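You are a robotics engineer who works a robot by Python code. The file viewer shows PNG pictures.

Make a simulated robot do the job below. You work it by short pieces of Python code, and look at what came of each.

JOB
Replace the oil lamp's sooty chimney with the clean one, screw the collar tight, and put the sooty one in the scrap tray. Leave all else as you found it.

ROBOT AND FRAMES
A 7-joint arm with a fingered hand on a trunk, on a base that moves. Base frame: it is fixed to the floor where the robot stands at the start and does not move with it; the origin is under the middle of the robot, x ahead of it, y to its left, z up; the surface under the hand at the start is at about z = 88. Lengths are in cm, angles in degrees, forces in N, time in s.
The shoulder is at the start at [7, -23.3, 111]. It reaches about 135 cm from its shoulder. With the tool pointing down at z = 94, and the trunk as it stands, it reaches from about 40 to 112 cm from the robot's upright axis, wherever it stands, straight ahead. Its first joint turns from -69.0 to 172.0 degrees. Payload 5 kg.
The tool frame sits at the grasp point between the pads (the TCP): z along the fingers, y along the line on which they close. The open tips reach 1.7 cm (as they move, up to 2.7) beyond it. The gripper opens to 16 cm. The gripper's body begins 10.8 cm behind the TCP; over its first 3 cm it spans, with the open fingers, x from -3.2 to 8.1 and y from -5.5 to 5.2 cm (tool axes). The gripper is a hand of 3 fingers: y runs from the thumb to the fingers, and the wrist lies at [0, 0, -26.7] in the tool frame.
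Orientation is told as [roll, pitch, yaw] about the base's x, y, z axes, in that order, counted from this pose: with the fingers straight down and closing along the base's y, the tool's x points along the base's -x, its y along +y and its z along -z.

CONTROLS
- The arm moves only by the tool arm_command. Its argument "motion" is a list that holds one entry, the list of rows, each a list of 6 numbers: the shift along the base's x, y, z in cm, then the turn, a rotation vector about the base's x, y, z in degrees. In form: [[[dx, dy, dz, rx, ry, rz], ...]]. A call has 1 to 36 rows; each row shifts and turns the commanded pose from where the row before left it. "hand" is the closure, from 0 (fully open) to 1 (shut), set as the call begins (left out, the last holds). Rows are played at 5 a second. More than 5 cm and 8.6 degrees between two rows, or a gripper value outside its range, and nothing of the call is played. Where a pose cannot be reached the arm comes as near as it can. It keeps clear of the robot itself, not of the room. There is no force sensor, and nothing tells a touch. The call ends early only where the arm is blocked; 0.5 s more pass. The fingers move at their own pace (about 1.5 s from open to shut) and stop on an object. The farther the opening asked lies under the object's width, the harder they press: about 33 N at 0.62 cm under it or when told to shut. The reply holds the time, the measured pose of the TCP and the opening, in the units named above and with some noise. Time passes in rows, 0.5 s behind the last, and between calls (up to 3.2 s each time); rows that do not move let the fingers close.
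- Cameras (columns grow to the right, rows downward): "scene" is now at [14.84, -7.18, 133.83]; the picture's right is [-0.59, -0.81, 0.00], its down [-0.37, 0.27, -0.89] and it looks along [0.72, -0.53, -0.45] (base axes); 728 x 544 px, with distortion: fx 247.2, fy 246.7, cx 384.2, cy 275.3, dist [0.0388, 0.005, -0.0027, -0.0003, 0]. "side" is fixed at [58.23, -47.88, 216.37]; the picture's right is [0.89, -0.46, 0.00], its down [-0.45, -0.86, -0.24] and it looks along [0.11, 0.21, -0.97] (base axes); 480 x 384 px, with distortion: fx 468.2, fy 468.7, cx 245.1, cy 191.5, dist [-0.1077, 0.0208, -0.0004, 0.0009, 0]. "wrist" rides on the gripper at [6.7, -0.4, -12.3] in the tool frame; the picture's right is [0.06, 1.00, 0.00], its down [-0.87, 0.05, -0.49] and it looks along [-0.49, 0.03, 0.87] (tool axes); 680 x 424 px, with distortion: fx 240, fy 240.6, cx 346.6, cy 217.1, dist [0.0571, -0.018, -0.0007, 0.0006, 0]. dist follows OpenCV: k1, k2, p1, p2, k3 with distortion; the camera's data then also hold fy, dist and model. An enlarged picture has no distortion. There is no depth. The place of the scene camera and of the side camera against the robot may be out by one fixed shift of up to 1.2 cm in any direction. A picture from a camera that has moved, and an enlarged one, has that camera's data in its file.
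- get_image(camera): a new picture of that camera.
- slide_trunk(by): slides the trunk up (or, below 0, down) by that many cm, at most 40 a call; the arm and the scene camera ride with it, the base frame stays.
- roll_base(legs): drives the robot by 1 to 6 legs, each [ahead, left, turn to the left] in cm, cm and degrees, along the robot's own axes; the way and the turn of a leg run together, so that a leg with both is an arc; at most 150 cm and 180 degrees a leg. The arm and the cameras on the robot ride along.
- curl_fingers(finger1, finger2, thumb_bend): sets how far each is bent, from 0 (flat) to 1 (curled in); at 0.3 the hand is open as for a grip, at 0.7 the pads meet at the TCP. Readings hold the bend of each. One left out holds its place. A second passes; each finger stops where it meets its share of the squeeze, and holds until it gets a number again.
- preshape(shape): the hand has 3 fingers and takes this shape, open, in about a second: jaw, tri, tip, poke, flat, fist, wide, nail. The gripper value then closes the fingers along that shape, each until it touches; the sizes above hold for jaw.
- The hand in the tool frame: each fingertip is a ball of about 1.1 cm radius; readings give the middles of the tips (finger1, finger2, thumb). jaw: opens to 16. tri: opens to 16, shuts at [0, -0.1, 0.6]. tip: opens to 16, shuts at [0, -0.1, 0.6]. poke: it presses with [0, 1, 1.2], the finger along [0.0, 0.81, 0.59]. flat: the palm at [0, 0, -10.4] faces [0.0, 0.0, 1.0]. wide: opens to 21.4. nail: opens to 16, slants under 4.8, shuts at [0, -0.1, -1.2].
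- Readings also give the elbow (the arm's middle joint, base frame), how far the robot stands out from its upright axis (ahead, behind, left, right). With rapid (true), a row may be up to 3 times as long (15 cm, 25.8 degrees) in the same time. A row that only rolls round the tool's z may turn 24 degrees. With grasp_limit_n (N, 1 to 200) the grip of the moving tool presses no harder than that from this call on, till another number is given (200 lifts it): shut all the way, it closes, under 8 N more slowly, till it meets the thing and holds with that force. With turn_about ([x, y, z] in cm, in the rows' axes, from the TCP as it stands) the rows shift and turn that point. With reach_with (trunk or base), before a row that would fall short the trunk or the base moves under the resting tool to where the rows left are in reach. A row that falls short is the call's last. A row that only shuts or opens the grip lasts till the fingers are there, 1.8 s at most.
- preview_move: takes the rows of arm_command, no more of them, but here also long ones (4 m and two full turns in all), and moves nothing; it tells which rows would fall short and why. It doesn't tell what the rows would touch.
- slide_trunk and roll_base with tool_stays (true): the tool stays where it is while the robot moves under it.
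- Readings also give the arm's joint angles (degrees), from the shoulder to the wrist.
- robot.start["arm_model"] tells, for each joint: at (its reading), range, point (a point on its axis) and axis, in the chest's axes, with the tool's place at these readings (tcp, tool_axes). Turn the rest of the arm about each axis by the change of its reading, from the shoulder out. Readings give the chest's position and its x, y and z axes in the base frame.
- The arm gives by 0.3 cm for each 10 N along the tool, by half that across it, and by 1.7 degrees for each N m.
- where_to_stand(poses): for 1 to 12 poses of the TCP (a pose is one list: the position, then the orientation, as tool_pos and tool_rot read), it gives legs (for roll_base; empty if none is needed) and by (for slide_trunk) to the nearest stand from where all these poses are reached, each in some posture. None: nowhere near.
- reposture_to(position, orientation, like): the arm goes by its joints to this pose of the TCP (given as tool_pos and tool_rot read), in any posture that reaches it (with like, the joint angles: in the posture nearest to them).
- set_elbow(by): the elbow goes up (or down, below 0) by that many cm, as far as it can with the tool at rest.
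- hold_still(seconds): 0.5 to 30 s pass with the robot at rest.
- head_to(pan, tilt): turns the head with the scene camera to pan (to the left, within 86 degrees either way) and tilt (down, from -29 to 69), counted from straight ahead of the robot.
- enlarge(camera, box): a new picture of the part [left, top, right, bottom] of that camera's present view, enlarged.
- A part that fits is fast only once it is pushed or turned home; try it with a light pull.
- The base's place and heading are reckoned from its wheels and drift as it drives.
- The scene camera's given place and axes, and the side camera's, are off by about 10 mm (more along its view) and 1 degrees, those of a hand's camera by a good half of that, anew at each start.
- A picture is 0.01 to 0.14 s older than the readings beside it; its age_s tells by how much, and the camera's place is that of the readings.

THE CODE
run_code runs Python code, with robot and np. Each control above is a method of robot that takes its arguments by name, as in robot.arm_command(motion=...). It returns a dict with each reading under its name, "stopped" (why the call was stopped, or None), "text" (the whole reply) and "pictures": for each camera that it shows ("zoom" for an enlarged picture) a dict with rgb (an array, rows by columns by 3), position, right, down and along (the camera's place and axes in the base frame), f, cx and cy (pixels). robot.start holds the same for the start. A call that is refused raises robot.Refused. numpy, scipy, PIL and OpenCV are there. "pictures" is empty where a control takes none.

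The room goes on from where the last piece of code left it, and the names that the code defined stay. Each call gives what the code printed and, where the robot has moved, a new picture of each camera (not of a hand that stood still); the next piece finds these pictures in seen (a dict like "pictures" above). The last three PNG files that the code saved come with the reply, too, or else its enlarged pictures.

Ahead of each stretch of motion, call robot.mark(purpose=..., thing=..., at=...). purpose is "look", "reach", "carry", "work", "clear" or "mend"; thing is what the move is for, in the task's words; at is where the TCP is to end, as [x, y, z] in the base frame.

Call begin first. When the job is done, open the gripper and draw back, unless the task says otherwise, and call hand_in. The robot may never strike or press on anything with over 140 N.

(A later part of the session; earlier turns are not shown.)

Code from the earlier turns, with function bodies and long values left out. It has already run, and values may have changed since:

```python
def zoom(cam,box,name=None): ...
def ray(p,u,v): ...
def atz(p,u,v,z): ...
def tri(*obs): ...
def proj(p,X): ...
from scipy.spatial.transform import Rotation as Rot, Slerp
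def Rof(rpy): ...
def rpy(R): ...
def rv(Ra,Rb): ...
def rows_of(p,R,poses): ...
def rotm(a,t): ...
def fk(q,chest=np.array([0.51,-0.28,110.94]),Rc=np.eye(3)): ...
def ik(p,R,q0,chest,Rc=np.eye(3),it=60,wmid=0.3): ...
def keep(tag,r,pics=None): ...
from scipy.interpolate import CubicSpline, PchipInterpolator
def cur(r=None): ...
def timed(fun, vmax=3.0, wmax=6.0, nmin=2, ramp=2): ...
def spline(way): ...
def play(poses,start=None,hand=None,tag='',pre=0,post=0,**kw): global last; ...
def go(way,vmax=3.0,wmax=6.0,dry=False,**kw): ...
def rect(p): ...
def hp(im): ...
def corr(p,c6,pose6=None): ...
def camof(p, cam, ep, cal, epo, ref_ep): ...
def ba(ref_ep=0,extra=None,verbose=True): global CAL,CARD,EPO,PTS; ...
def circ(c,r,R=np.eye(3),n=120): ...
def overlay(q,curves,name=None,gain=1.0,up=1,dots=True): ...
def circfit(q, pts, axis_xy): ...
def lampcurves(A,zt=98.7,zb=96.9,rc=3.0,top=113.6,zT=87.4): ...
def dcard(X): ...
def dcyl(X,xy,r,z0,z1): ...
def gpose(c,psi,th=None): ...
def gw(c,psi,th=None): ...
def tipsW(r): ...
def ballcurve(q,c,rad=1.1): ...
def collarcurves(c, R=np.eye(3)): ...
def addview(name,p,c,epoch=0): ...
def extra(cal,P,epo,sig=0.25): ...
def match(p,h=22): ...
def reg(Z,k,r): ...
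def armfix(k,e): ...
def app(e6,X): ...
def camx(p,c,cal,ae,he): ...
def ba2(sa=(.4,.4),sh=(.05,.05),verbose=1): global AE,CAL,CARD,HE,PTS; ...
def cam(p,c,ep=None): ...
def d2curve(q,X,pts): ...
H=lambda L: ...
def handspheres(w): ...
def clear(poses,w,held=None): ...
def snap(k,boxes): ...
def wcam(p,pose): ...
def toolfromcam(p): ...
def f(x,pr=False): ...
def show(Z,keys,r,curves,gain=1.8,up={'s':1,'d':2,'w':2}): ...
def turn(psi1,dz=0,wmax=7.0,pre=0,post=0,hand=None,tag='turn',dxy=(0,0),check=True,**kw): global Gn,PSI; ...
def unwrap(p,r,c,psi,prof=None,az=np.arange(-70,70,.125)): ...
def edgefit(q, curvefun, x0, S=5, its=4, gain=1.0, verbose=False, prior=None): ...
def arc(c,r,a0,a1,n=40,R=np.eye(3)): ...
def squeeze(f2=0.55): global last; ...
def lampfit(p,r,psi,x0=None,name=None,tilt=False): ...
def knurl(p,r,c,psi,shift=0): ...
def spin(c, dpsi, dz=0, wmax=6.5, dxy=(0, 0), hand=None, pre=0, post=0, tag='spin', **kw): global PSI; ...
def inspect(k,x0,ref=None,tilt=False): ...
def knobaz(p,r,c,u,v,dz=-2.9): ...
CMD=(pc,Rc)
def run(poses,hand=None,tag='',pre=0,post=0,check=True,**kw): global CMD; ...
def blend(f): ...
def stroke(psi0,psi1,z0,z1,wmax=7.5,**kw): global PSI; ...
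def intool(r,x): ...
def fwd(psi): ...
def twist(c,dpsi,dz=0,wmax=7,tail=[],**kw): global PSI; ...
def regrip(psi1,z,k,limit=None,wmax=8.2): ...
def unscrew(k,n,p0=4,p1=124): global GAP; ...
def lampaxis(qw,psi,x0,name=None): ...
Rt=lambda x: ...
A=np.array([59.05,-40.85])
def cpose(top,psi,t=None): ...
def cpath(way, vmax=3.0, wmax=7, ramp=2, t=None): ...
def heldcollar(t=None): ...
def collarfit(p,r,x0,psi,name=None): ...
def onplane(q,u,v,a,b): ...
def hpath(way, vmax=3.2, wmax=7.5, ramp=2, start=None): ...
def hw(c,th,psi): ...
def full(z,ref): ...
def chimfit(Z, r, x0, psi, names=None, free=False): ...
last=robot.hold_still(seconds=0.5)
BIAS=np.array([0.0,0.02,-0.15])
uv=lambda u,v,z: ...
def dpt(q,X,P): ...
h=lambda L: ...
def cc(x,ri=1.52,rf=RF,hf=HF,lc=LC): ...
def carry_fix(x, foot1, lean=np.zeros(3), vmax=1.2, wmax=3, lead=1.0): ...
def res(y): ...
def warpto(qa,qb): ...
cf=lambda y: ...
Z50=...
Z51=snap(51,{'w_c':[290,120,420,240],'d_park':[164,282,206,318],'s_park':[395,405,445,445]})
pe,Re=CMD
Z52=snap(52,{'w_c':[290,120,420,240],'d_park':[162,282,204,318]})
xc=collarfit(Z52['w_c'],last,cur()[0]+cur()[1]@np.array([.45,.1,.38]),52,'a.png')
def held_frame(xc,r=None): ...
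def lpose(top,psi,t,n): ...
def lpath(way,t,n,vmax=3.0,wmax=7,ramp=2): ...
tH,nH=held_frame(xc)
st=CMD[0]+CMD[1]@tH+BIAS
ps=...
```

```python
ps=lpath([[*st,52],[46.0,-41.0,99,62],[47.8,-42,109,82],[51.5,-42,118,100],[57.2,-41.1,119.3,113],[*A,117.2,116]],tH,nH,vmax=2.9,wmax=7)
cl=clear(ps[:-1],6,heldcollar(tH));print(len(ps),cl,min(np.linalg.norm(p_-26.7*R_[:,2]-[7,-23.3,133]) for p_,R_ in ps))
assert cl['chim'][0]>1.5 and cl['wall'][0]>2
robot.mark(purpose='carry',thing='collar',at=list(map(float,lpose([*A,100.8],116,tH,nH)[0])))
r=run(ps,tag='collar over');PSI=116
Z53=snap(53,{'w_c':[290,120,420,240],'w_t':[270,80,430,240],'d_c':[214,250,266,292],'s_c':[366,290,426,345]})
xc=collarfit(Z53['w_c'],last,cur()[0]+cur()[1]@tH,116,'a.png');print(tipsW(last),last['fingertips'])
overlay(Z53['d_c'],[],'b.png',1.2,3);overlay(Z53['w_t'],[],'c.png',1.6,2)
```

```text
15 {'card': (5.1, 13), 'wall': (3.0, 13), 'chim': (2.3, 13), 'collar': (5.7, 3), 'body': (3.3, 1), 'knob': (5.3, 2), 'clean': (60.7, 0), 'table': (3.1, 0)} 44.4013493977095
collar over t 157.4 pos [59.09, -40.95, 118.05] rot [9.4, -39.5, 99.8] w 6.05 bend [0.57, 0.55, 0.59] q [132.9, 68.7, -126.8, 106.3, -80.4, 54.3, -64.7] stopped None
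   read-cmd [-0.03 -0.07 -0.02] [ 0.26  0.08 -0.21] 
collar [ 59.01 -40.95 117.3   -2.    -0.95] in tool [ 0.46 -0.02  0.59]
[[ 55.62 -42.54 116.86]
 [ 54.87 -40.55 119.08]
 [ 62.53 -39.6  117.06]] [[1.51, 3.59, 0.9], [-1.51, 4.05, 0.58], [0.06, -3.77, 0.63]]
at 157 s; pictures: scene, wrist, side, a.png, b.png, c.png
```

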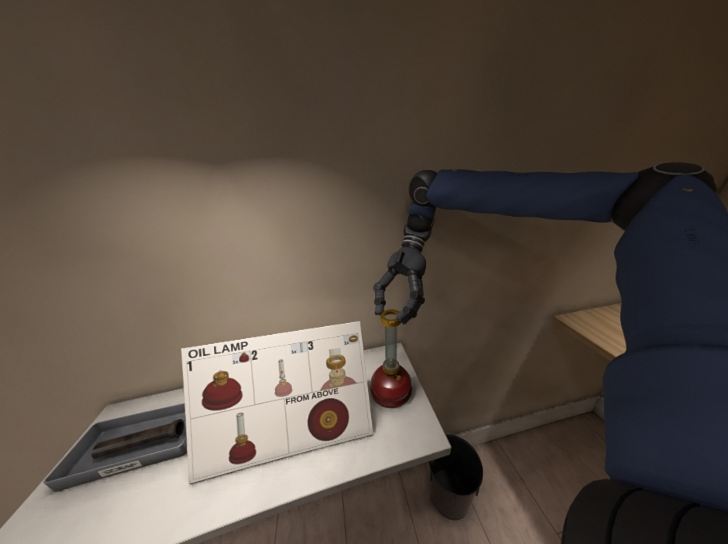

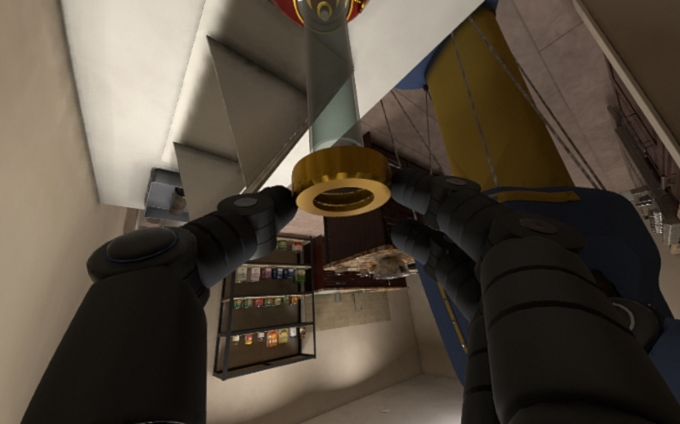

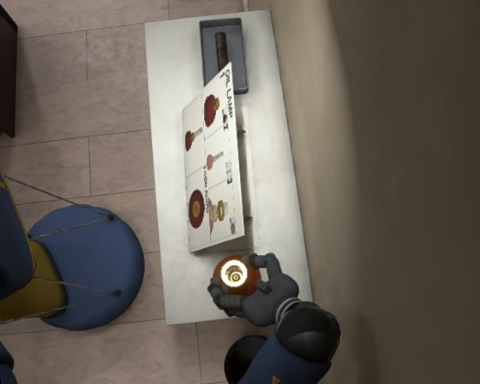

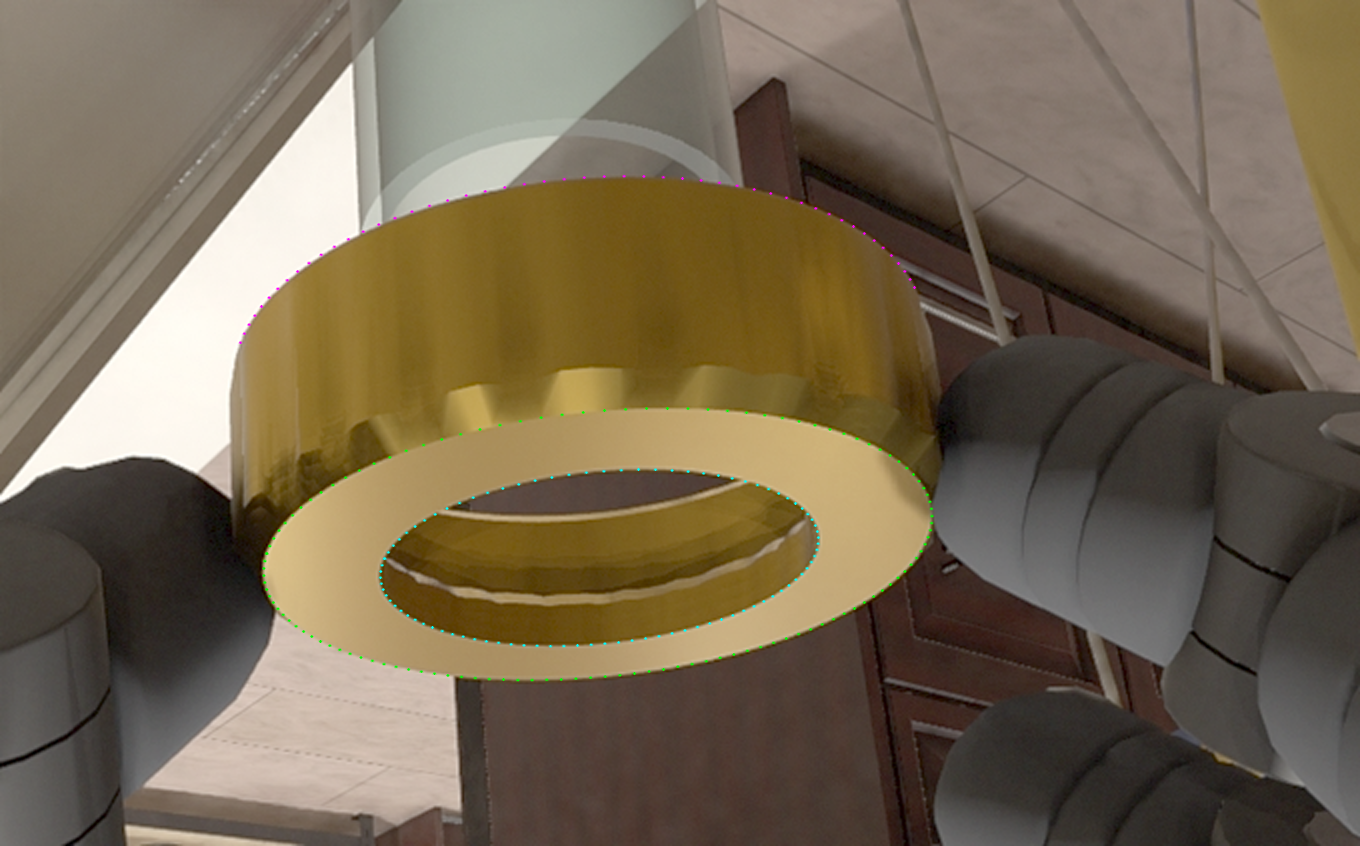

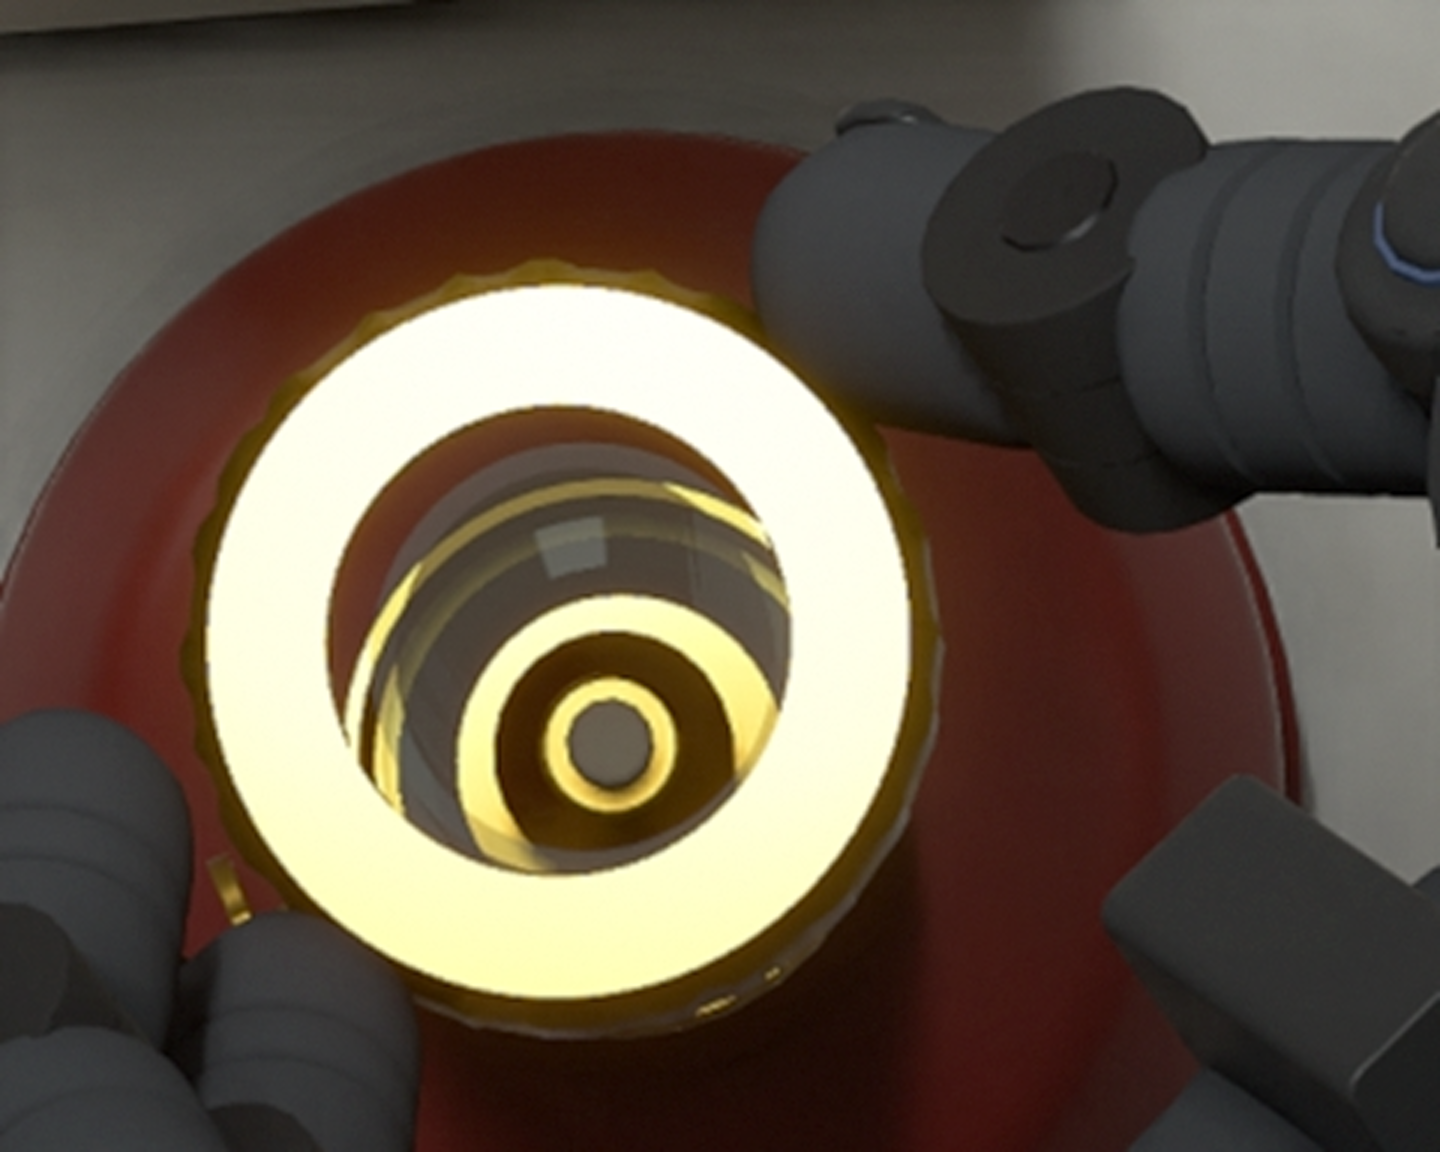

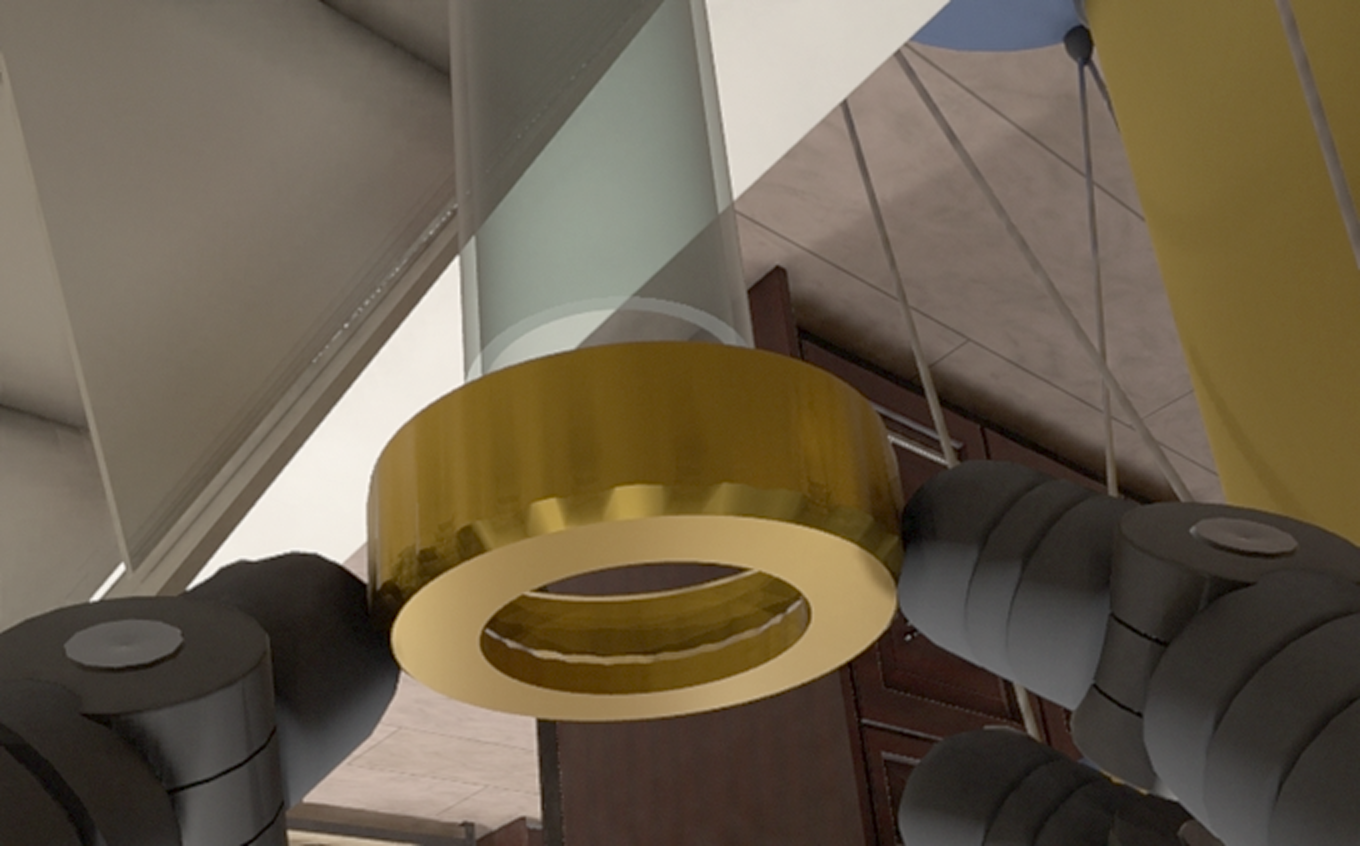

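```python
qd=cam(Z53['d_c'],'side');qw=wcam(Z53['w_c'],cur());qs=cam(Z53['s_c'],'scene')
yh=edgefit(qd,lambda y:[circ([y[0],y[1],117.2],1.78,Rt(xc),n=80),circ([y[0],y[1],117.2],2.69,Rt(xc),n=80)],xc[:2],S=12,verbose=True);print('hole (side)',yh)
qd50=cam(Z50['d_c'],'side')
yc=edgefit(qd50,lambda y:[arc([y[0],y[1],114.0],1.70,20,120,50),arc([y[0],y[1],114.0],1.70,200,300,50)],A,S=5,verbose=True);print('chimney (side, before)',yc)
yc2=edgefit(qd,lambda y:[arc([y[0],y[1],114.0],1.70,30,130,50)],yc,S=4,verbose=True,prior=lambda y:(y-yc)*5);print('chimney (side)',yc2)
yw=edgefit(qw,lambda y:[arc(y,1.70,296-70,296+60,60),arc(y,1.52,296-60,296+50,60)],[*A,114.0],S=10,verbose=True)
yw=edgefit(qw,lambda y:[arc(y,1.70,296-70,296+60,60),arc(y,1.52,296-60,296+50,60)],yw,S=4,verbose=True);print('chimney (wrist)',yw,'collar (wrist)',xc)
overlay(qd,[circ([*yh,117.2],1.78,n=60),circ([*yc,114],1.7,n=60)],'a.png',1.2,3)
overlay(qw,[circ(yw,1.7,n=60),circ(yw,1.52,n=60),circ([*xc[:2],yw[2]],1.7,n=60)],'b.png',1.6,2)
overlay(qs,[circ([*yh,117.2],1.78,n=60),circ([*yc,114],1.7,n=60)],'c.png',1.5,2)
```

```text
rms 0.5
hole (side) [ 58.93 -40.8 ]
rms 0.17
chimney (side, before) [ 59.07 -40.83]
rms 0.16
chimney (side) [ 59.07 -40.82]
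rms 0.4
rms 0.5
chimney (wrist) [ 59.19 -41.06 114.32] collar (wrist) [ 59.01 -40.95 117.3   -2.    -0.95]
at 157 s; pictures: a.png, b.png, c.png
```

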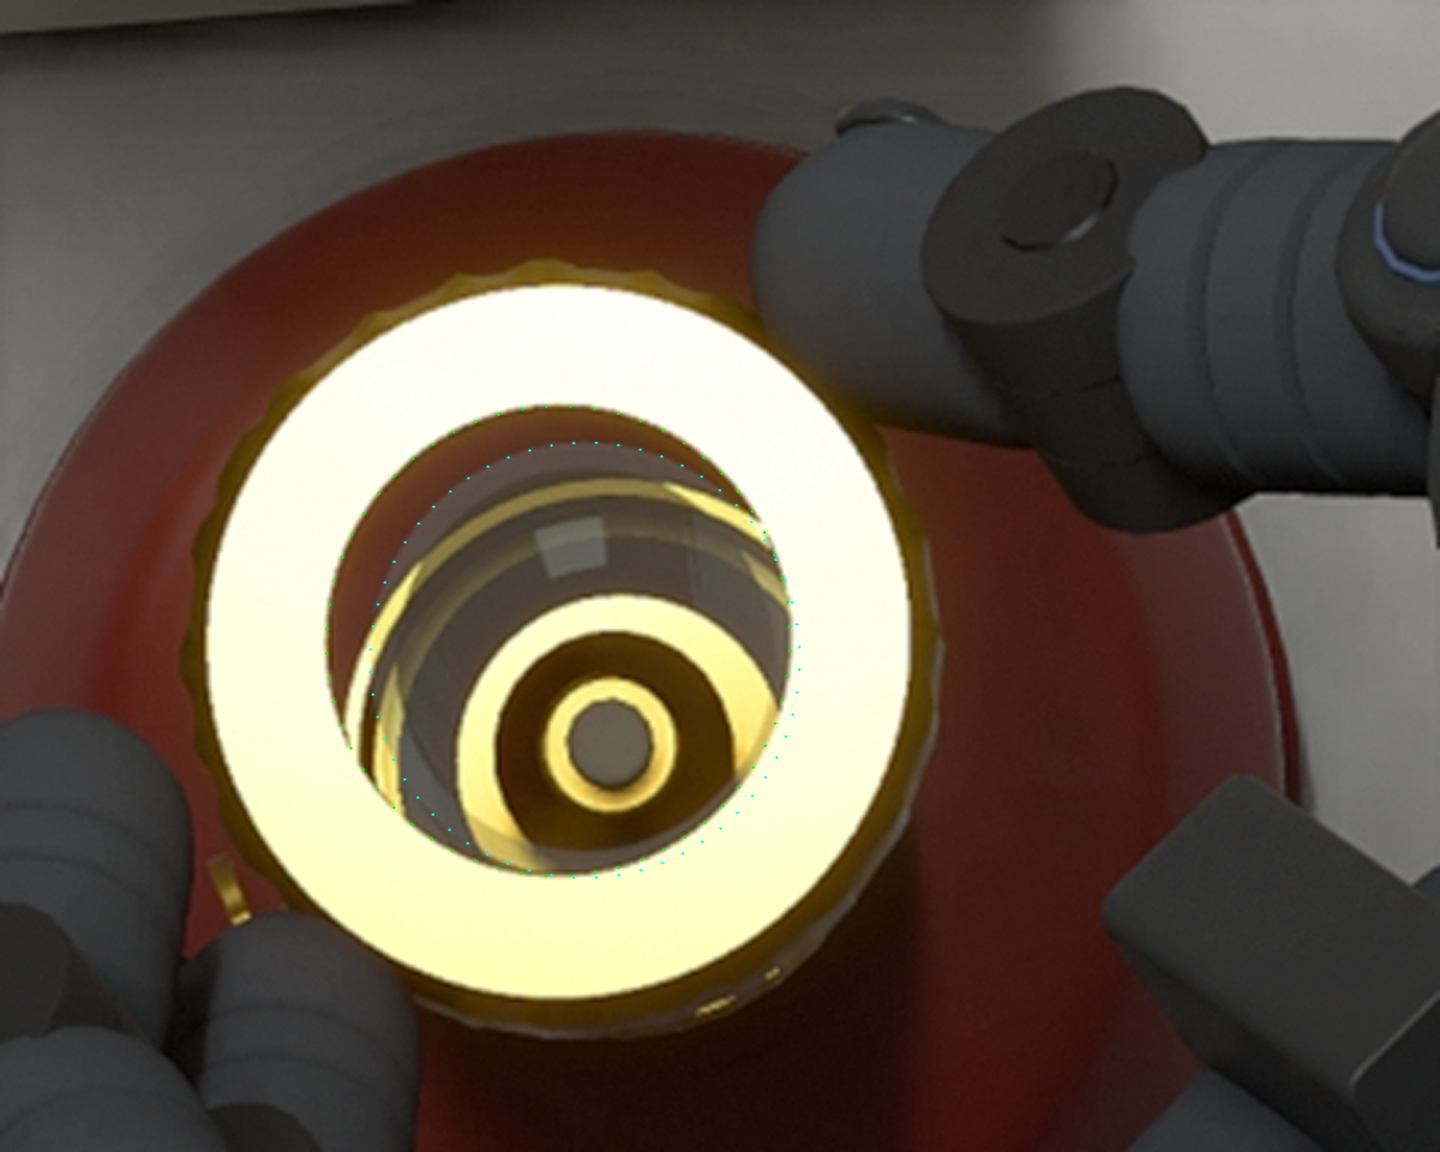

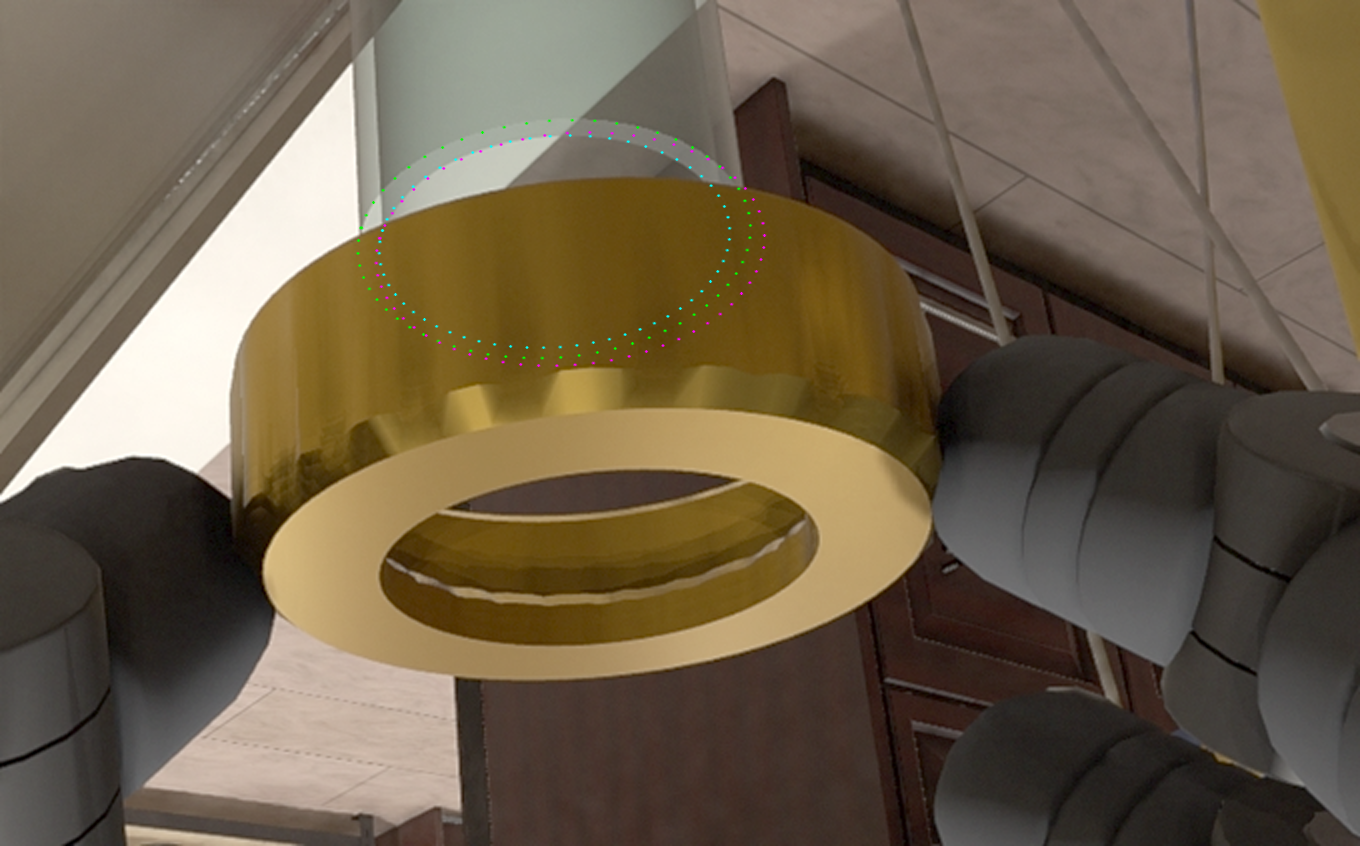

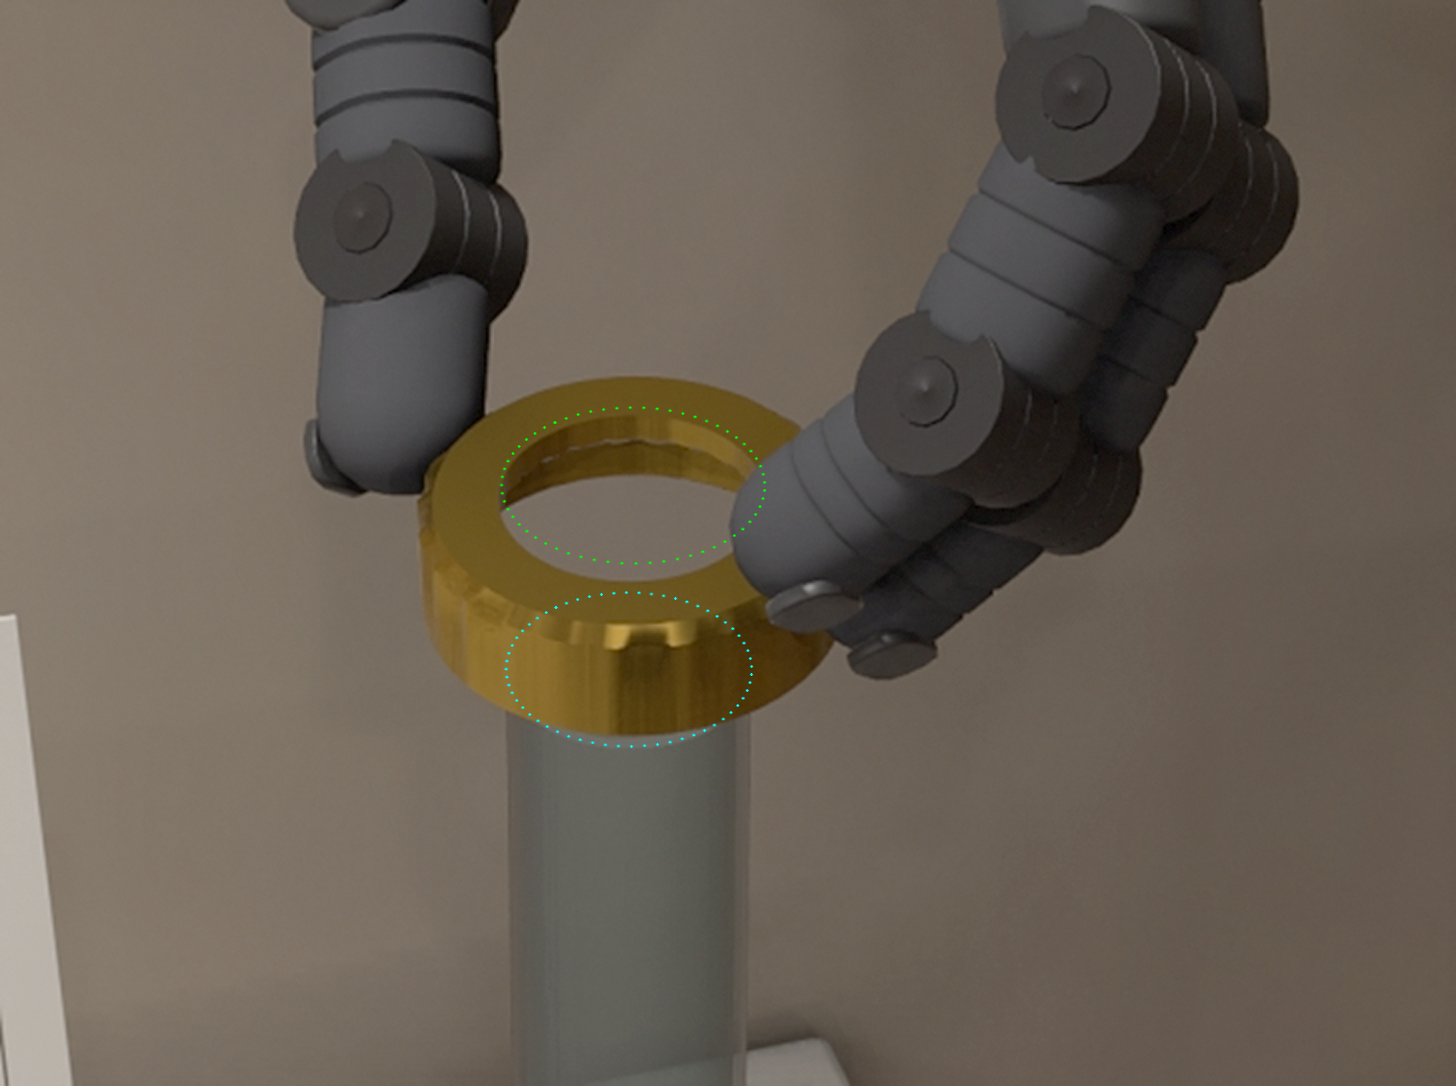

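```python
ps=carry_fix(xc,xc[:3]+np.array([.15,-.04,-2.3]),vmax=.8,wmax=1.5,lead=.5);print(len(ps),clear(ps,6)['wall'])
r=run(ps,tag='collar align')
Z54=snap(54,{'w_c':[290,120,420,240],'d_c':[214,250,266,292],'s_c':[366,290,426,345]})
xc=collarfit(Z54['w_c'],last,cur()[0]+cur()[1]@tH,116,'b.png')
qd=cam(Z54['d_c'],'side')
yh=edgefit(qd,lambda y:[circ([y[0],y[1],114.75],1.78,Rt(xc),n=80),circ([y[0],y[1],114.75],2.69,Rt(xc),n=80)],A,S=12,verbose=True);print('hole (side)',yh,yc)
overlay(qd,[circ([*yc,114],1.7,n=40)],'a.png',1.2,3);overlay(Z54['s_c'],[],'c.png',1.5,2)
```

```text
5 (1.7, 2)
collar align t 158.6 pos [59.26, -40.92, 115.43] rot [9.5, -41.5, 99.8] w 6.05 bend [0.57, 0.55, 0.59] q [130.2, 69.5, -126.9, 105.8, -78.3, 54.3, -65.6] stopped None
   read-cmd [-0.02  0.02 -0.34] [ 0.21 -0.45 -0.15] 
collar [ 59.18 -40.9  114.68  -0.28  -0.69] in tool [ 0.47 -0.02  0.59]
rms 0.64
hole (side) [ 59.   -40.89] [ 59.07 -40.83]
at 159 s; pictures: scene, wrist, side, b.png, a.png, c.png
```

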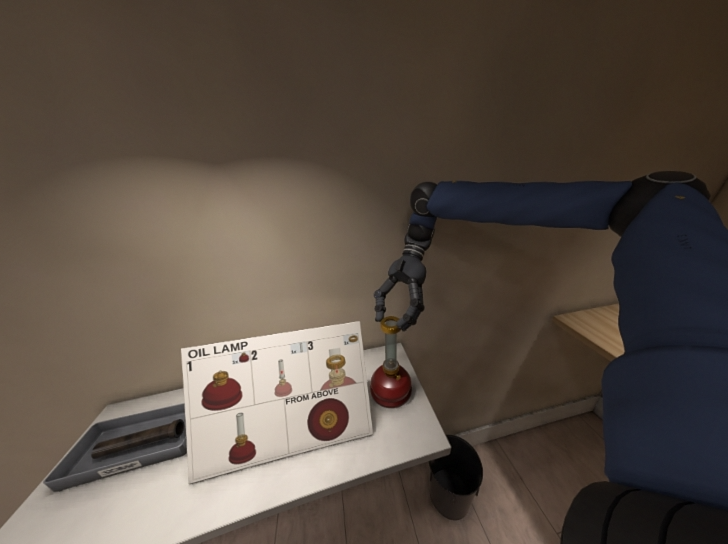

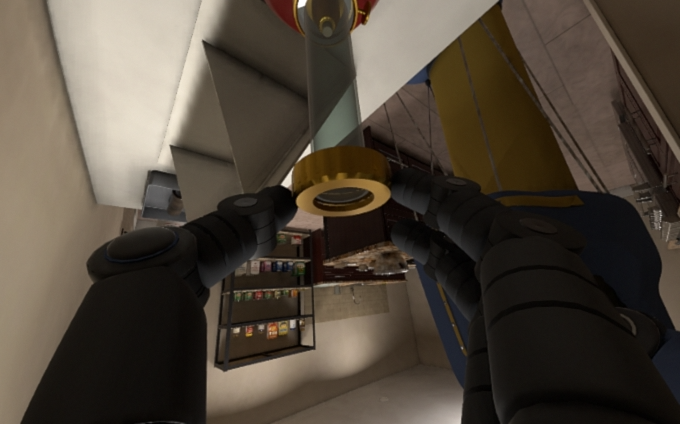

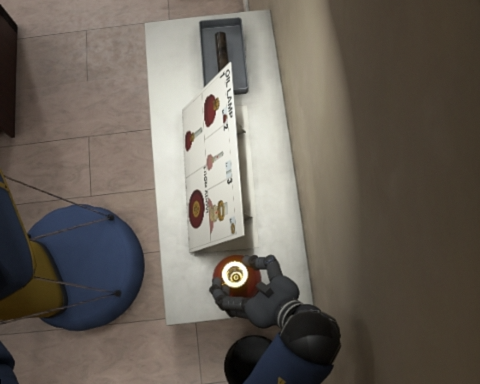

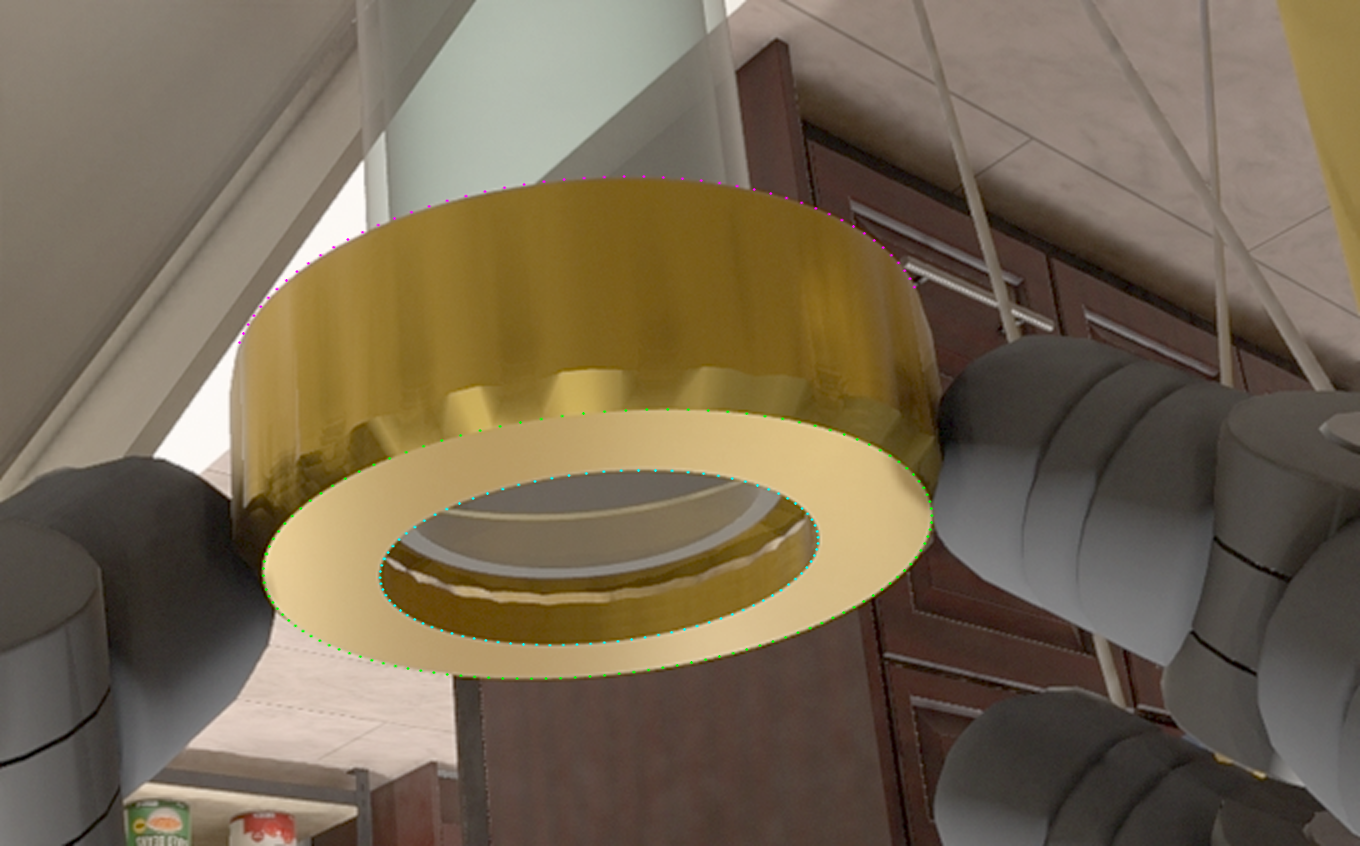

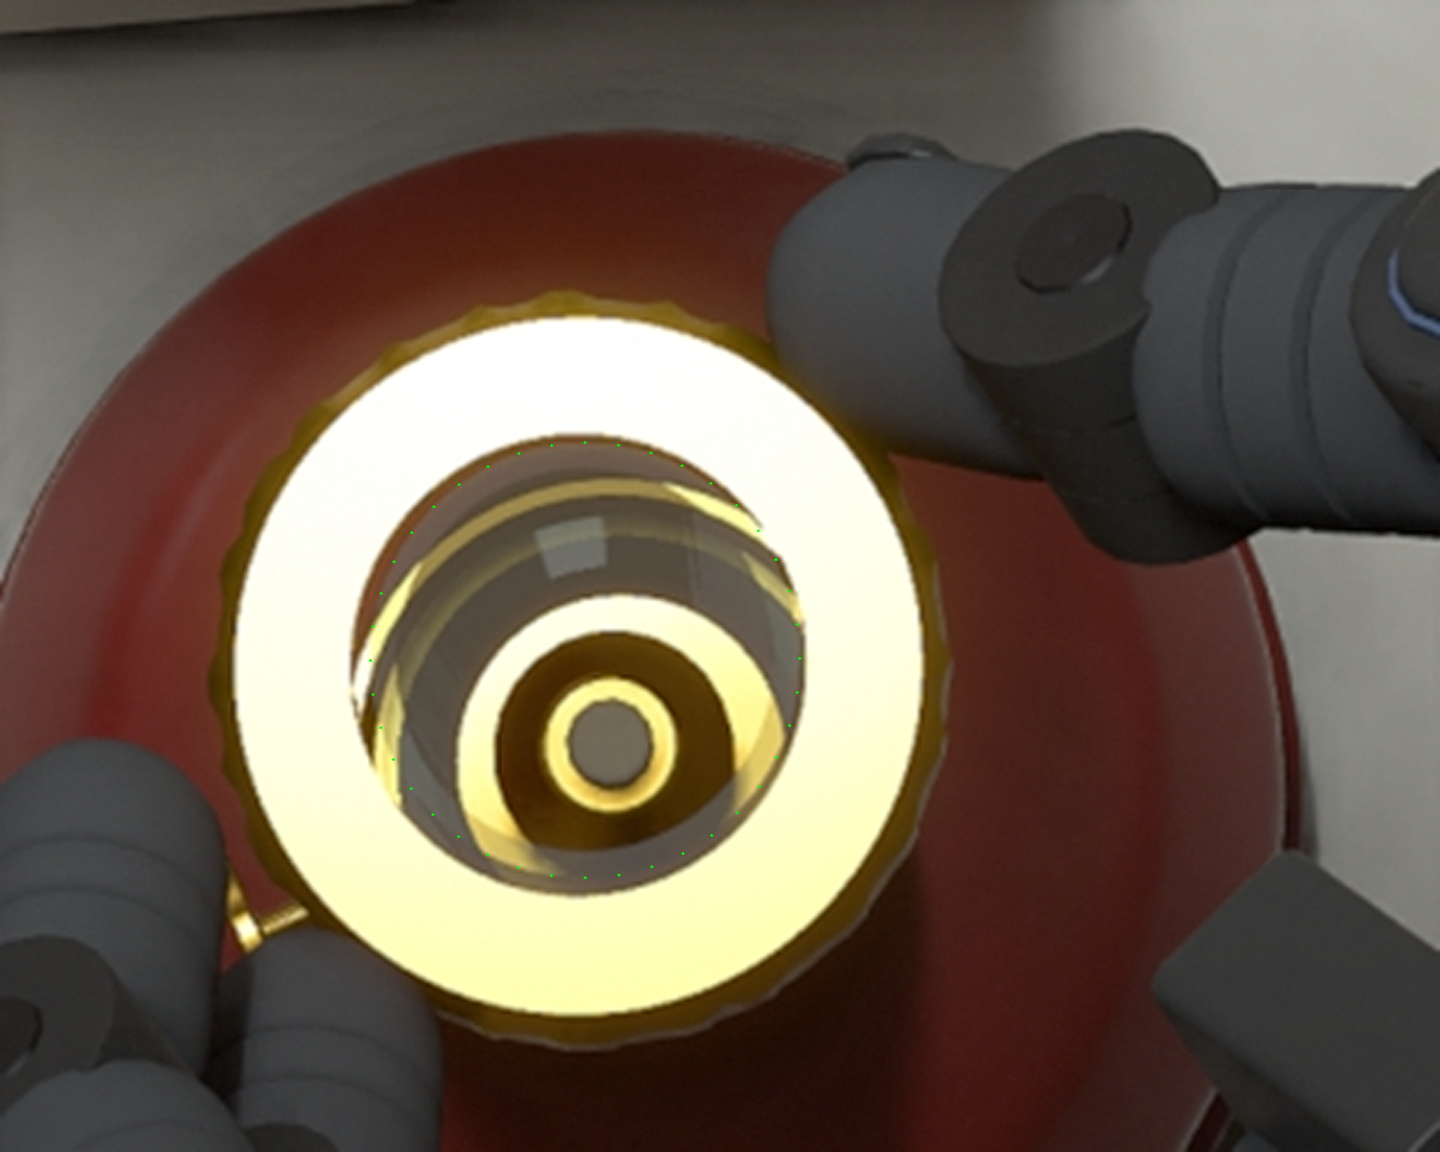

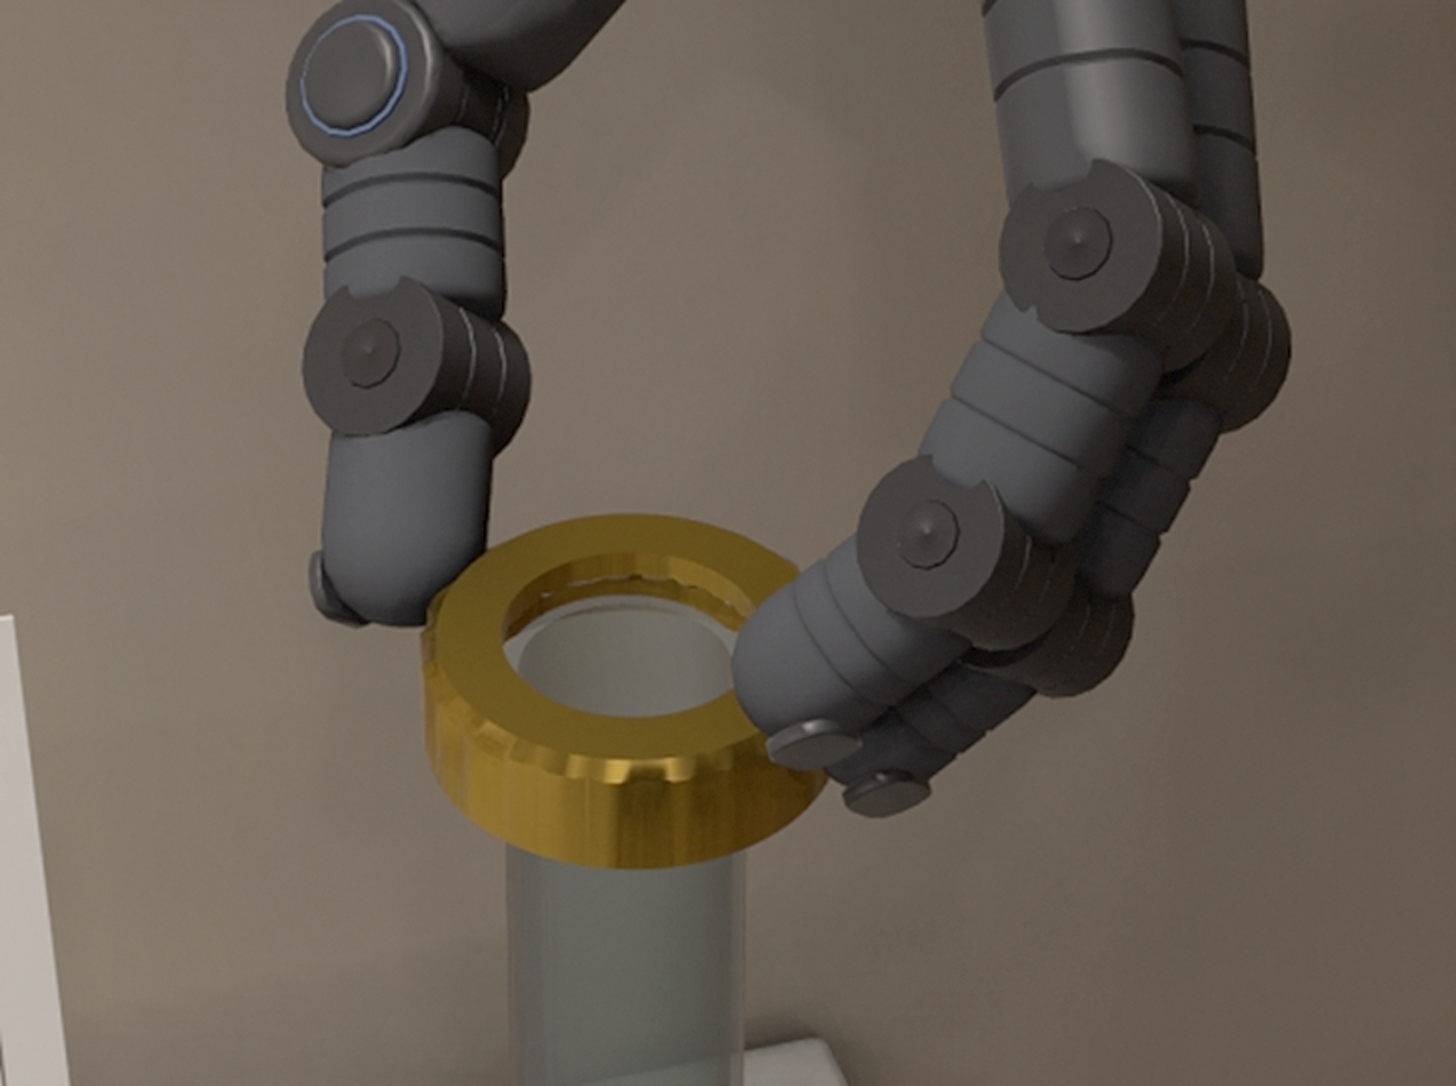

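```python
pe,Re=CMD;d_=np.array([.07,.06,0])
ps=[(pe+d_+[0,0,z_],Re) for z_ in (-.05,-.3,-.65,-1.0,-1.4)]
r=run(ps,tag='collar on')
Z55=snap(55,{'w_c':[290,120,420,240],'d_c':[214,250,266,292],'s_c':[366,290,426,345]})
overlay(Z55['w_c'],[],'b.png',1.6,2)
qd=cam(Z55['d_c'],'side')
yh=edgefit(qd,lambda y:[circ([y[0],y[1],113.3],2.69,n=80)],A,S=12,verbose=True);print('hole (side)',yh,yc)
overlay(qd,[circ([*yc,114],1.7,n=40)],'a.png',1.2,2);overlay(Z55['s_c'],[],'c.png',1.5,2)
```

```text
collar on t 159.9 pos [59.23, -40.86, 114.22] rot [9.6, -41.5, 99.7] w 6.05 bend [0.57, 0.55, 0.59] q [129.0, 69.7, -126.9, 106.0, -77.3, 53.5, -65.4] stopped None
   read-cmd [-0.12  0.02 -0.15] [ 0.19 -0.38 -0.19] 
rms 1.04
hole (side) [ 59.06 -40.86] [ 59.07 -40.83]
at 160 s; pictures: scene, wrist, side, b.png, a.png, c.png
```

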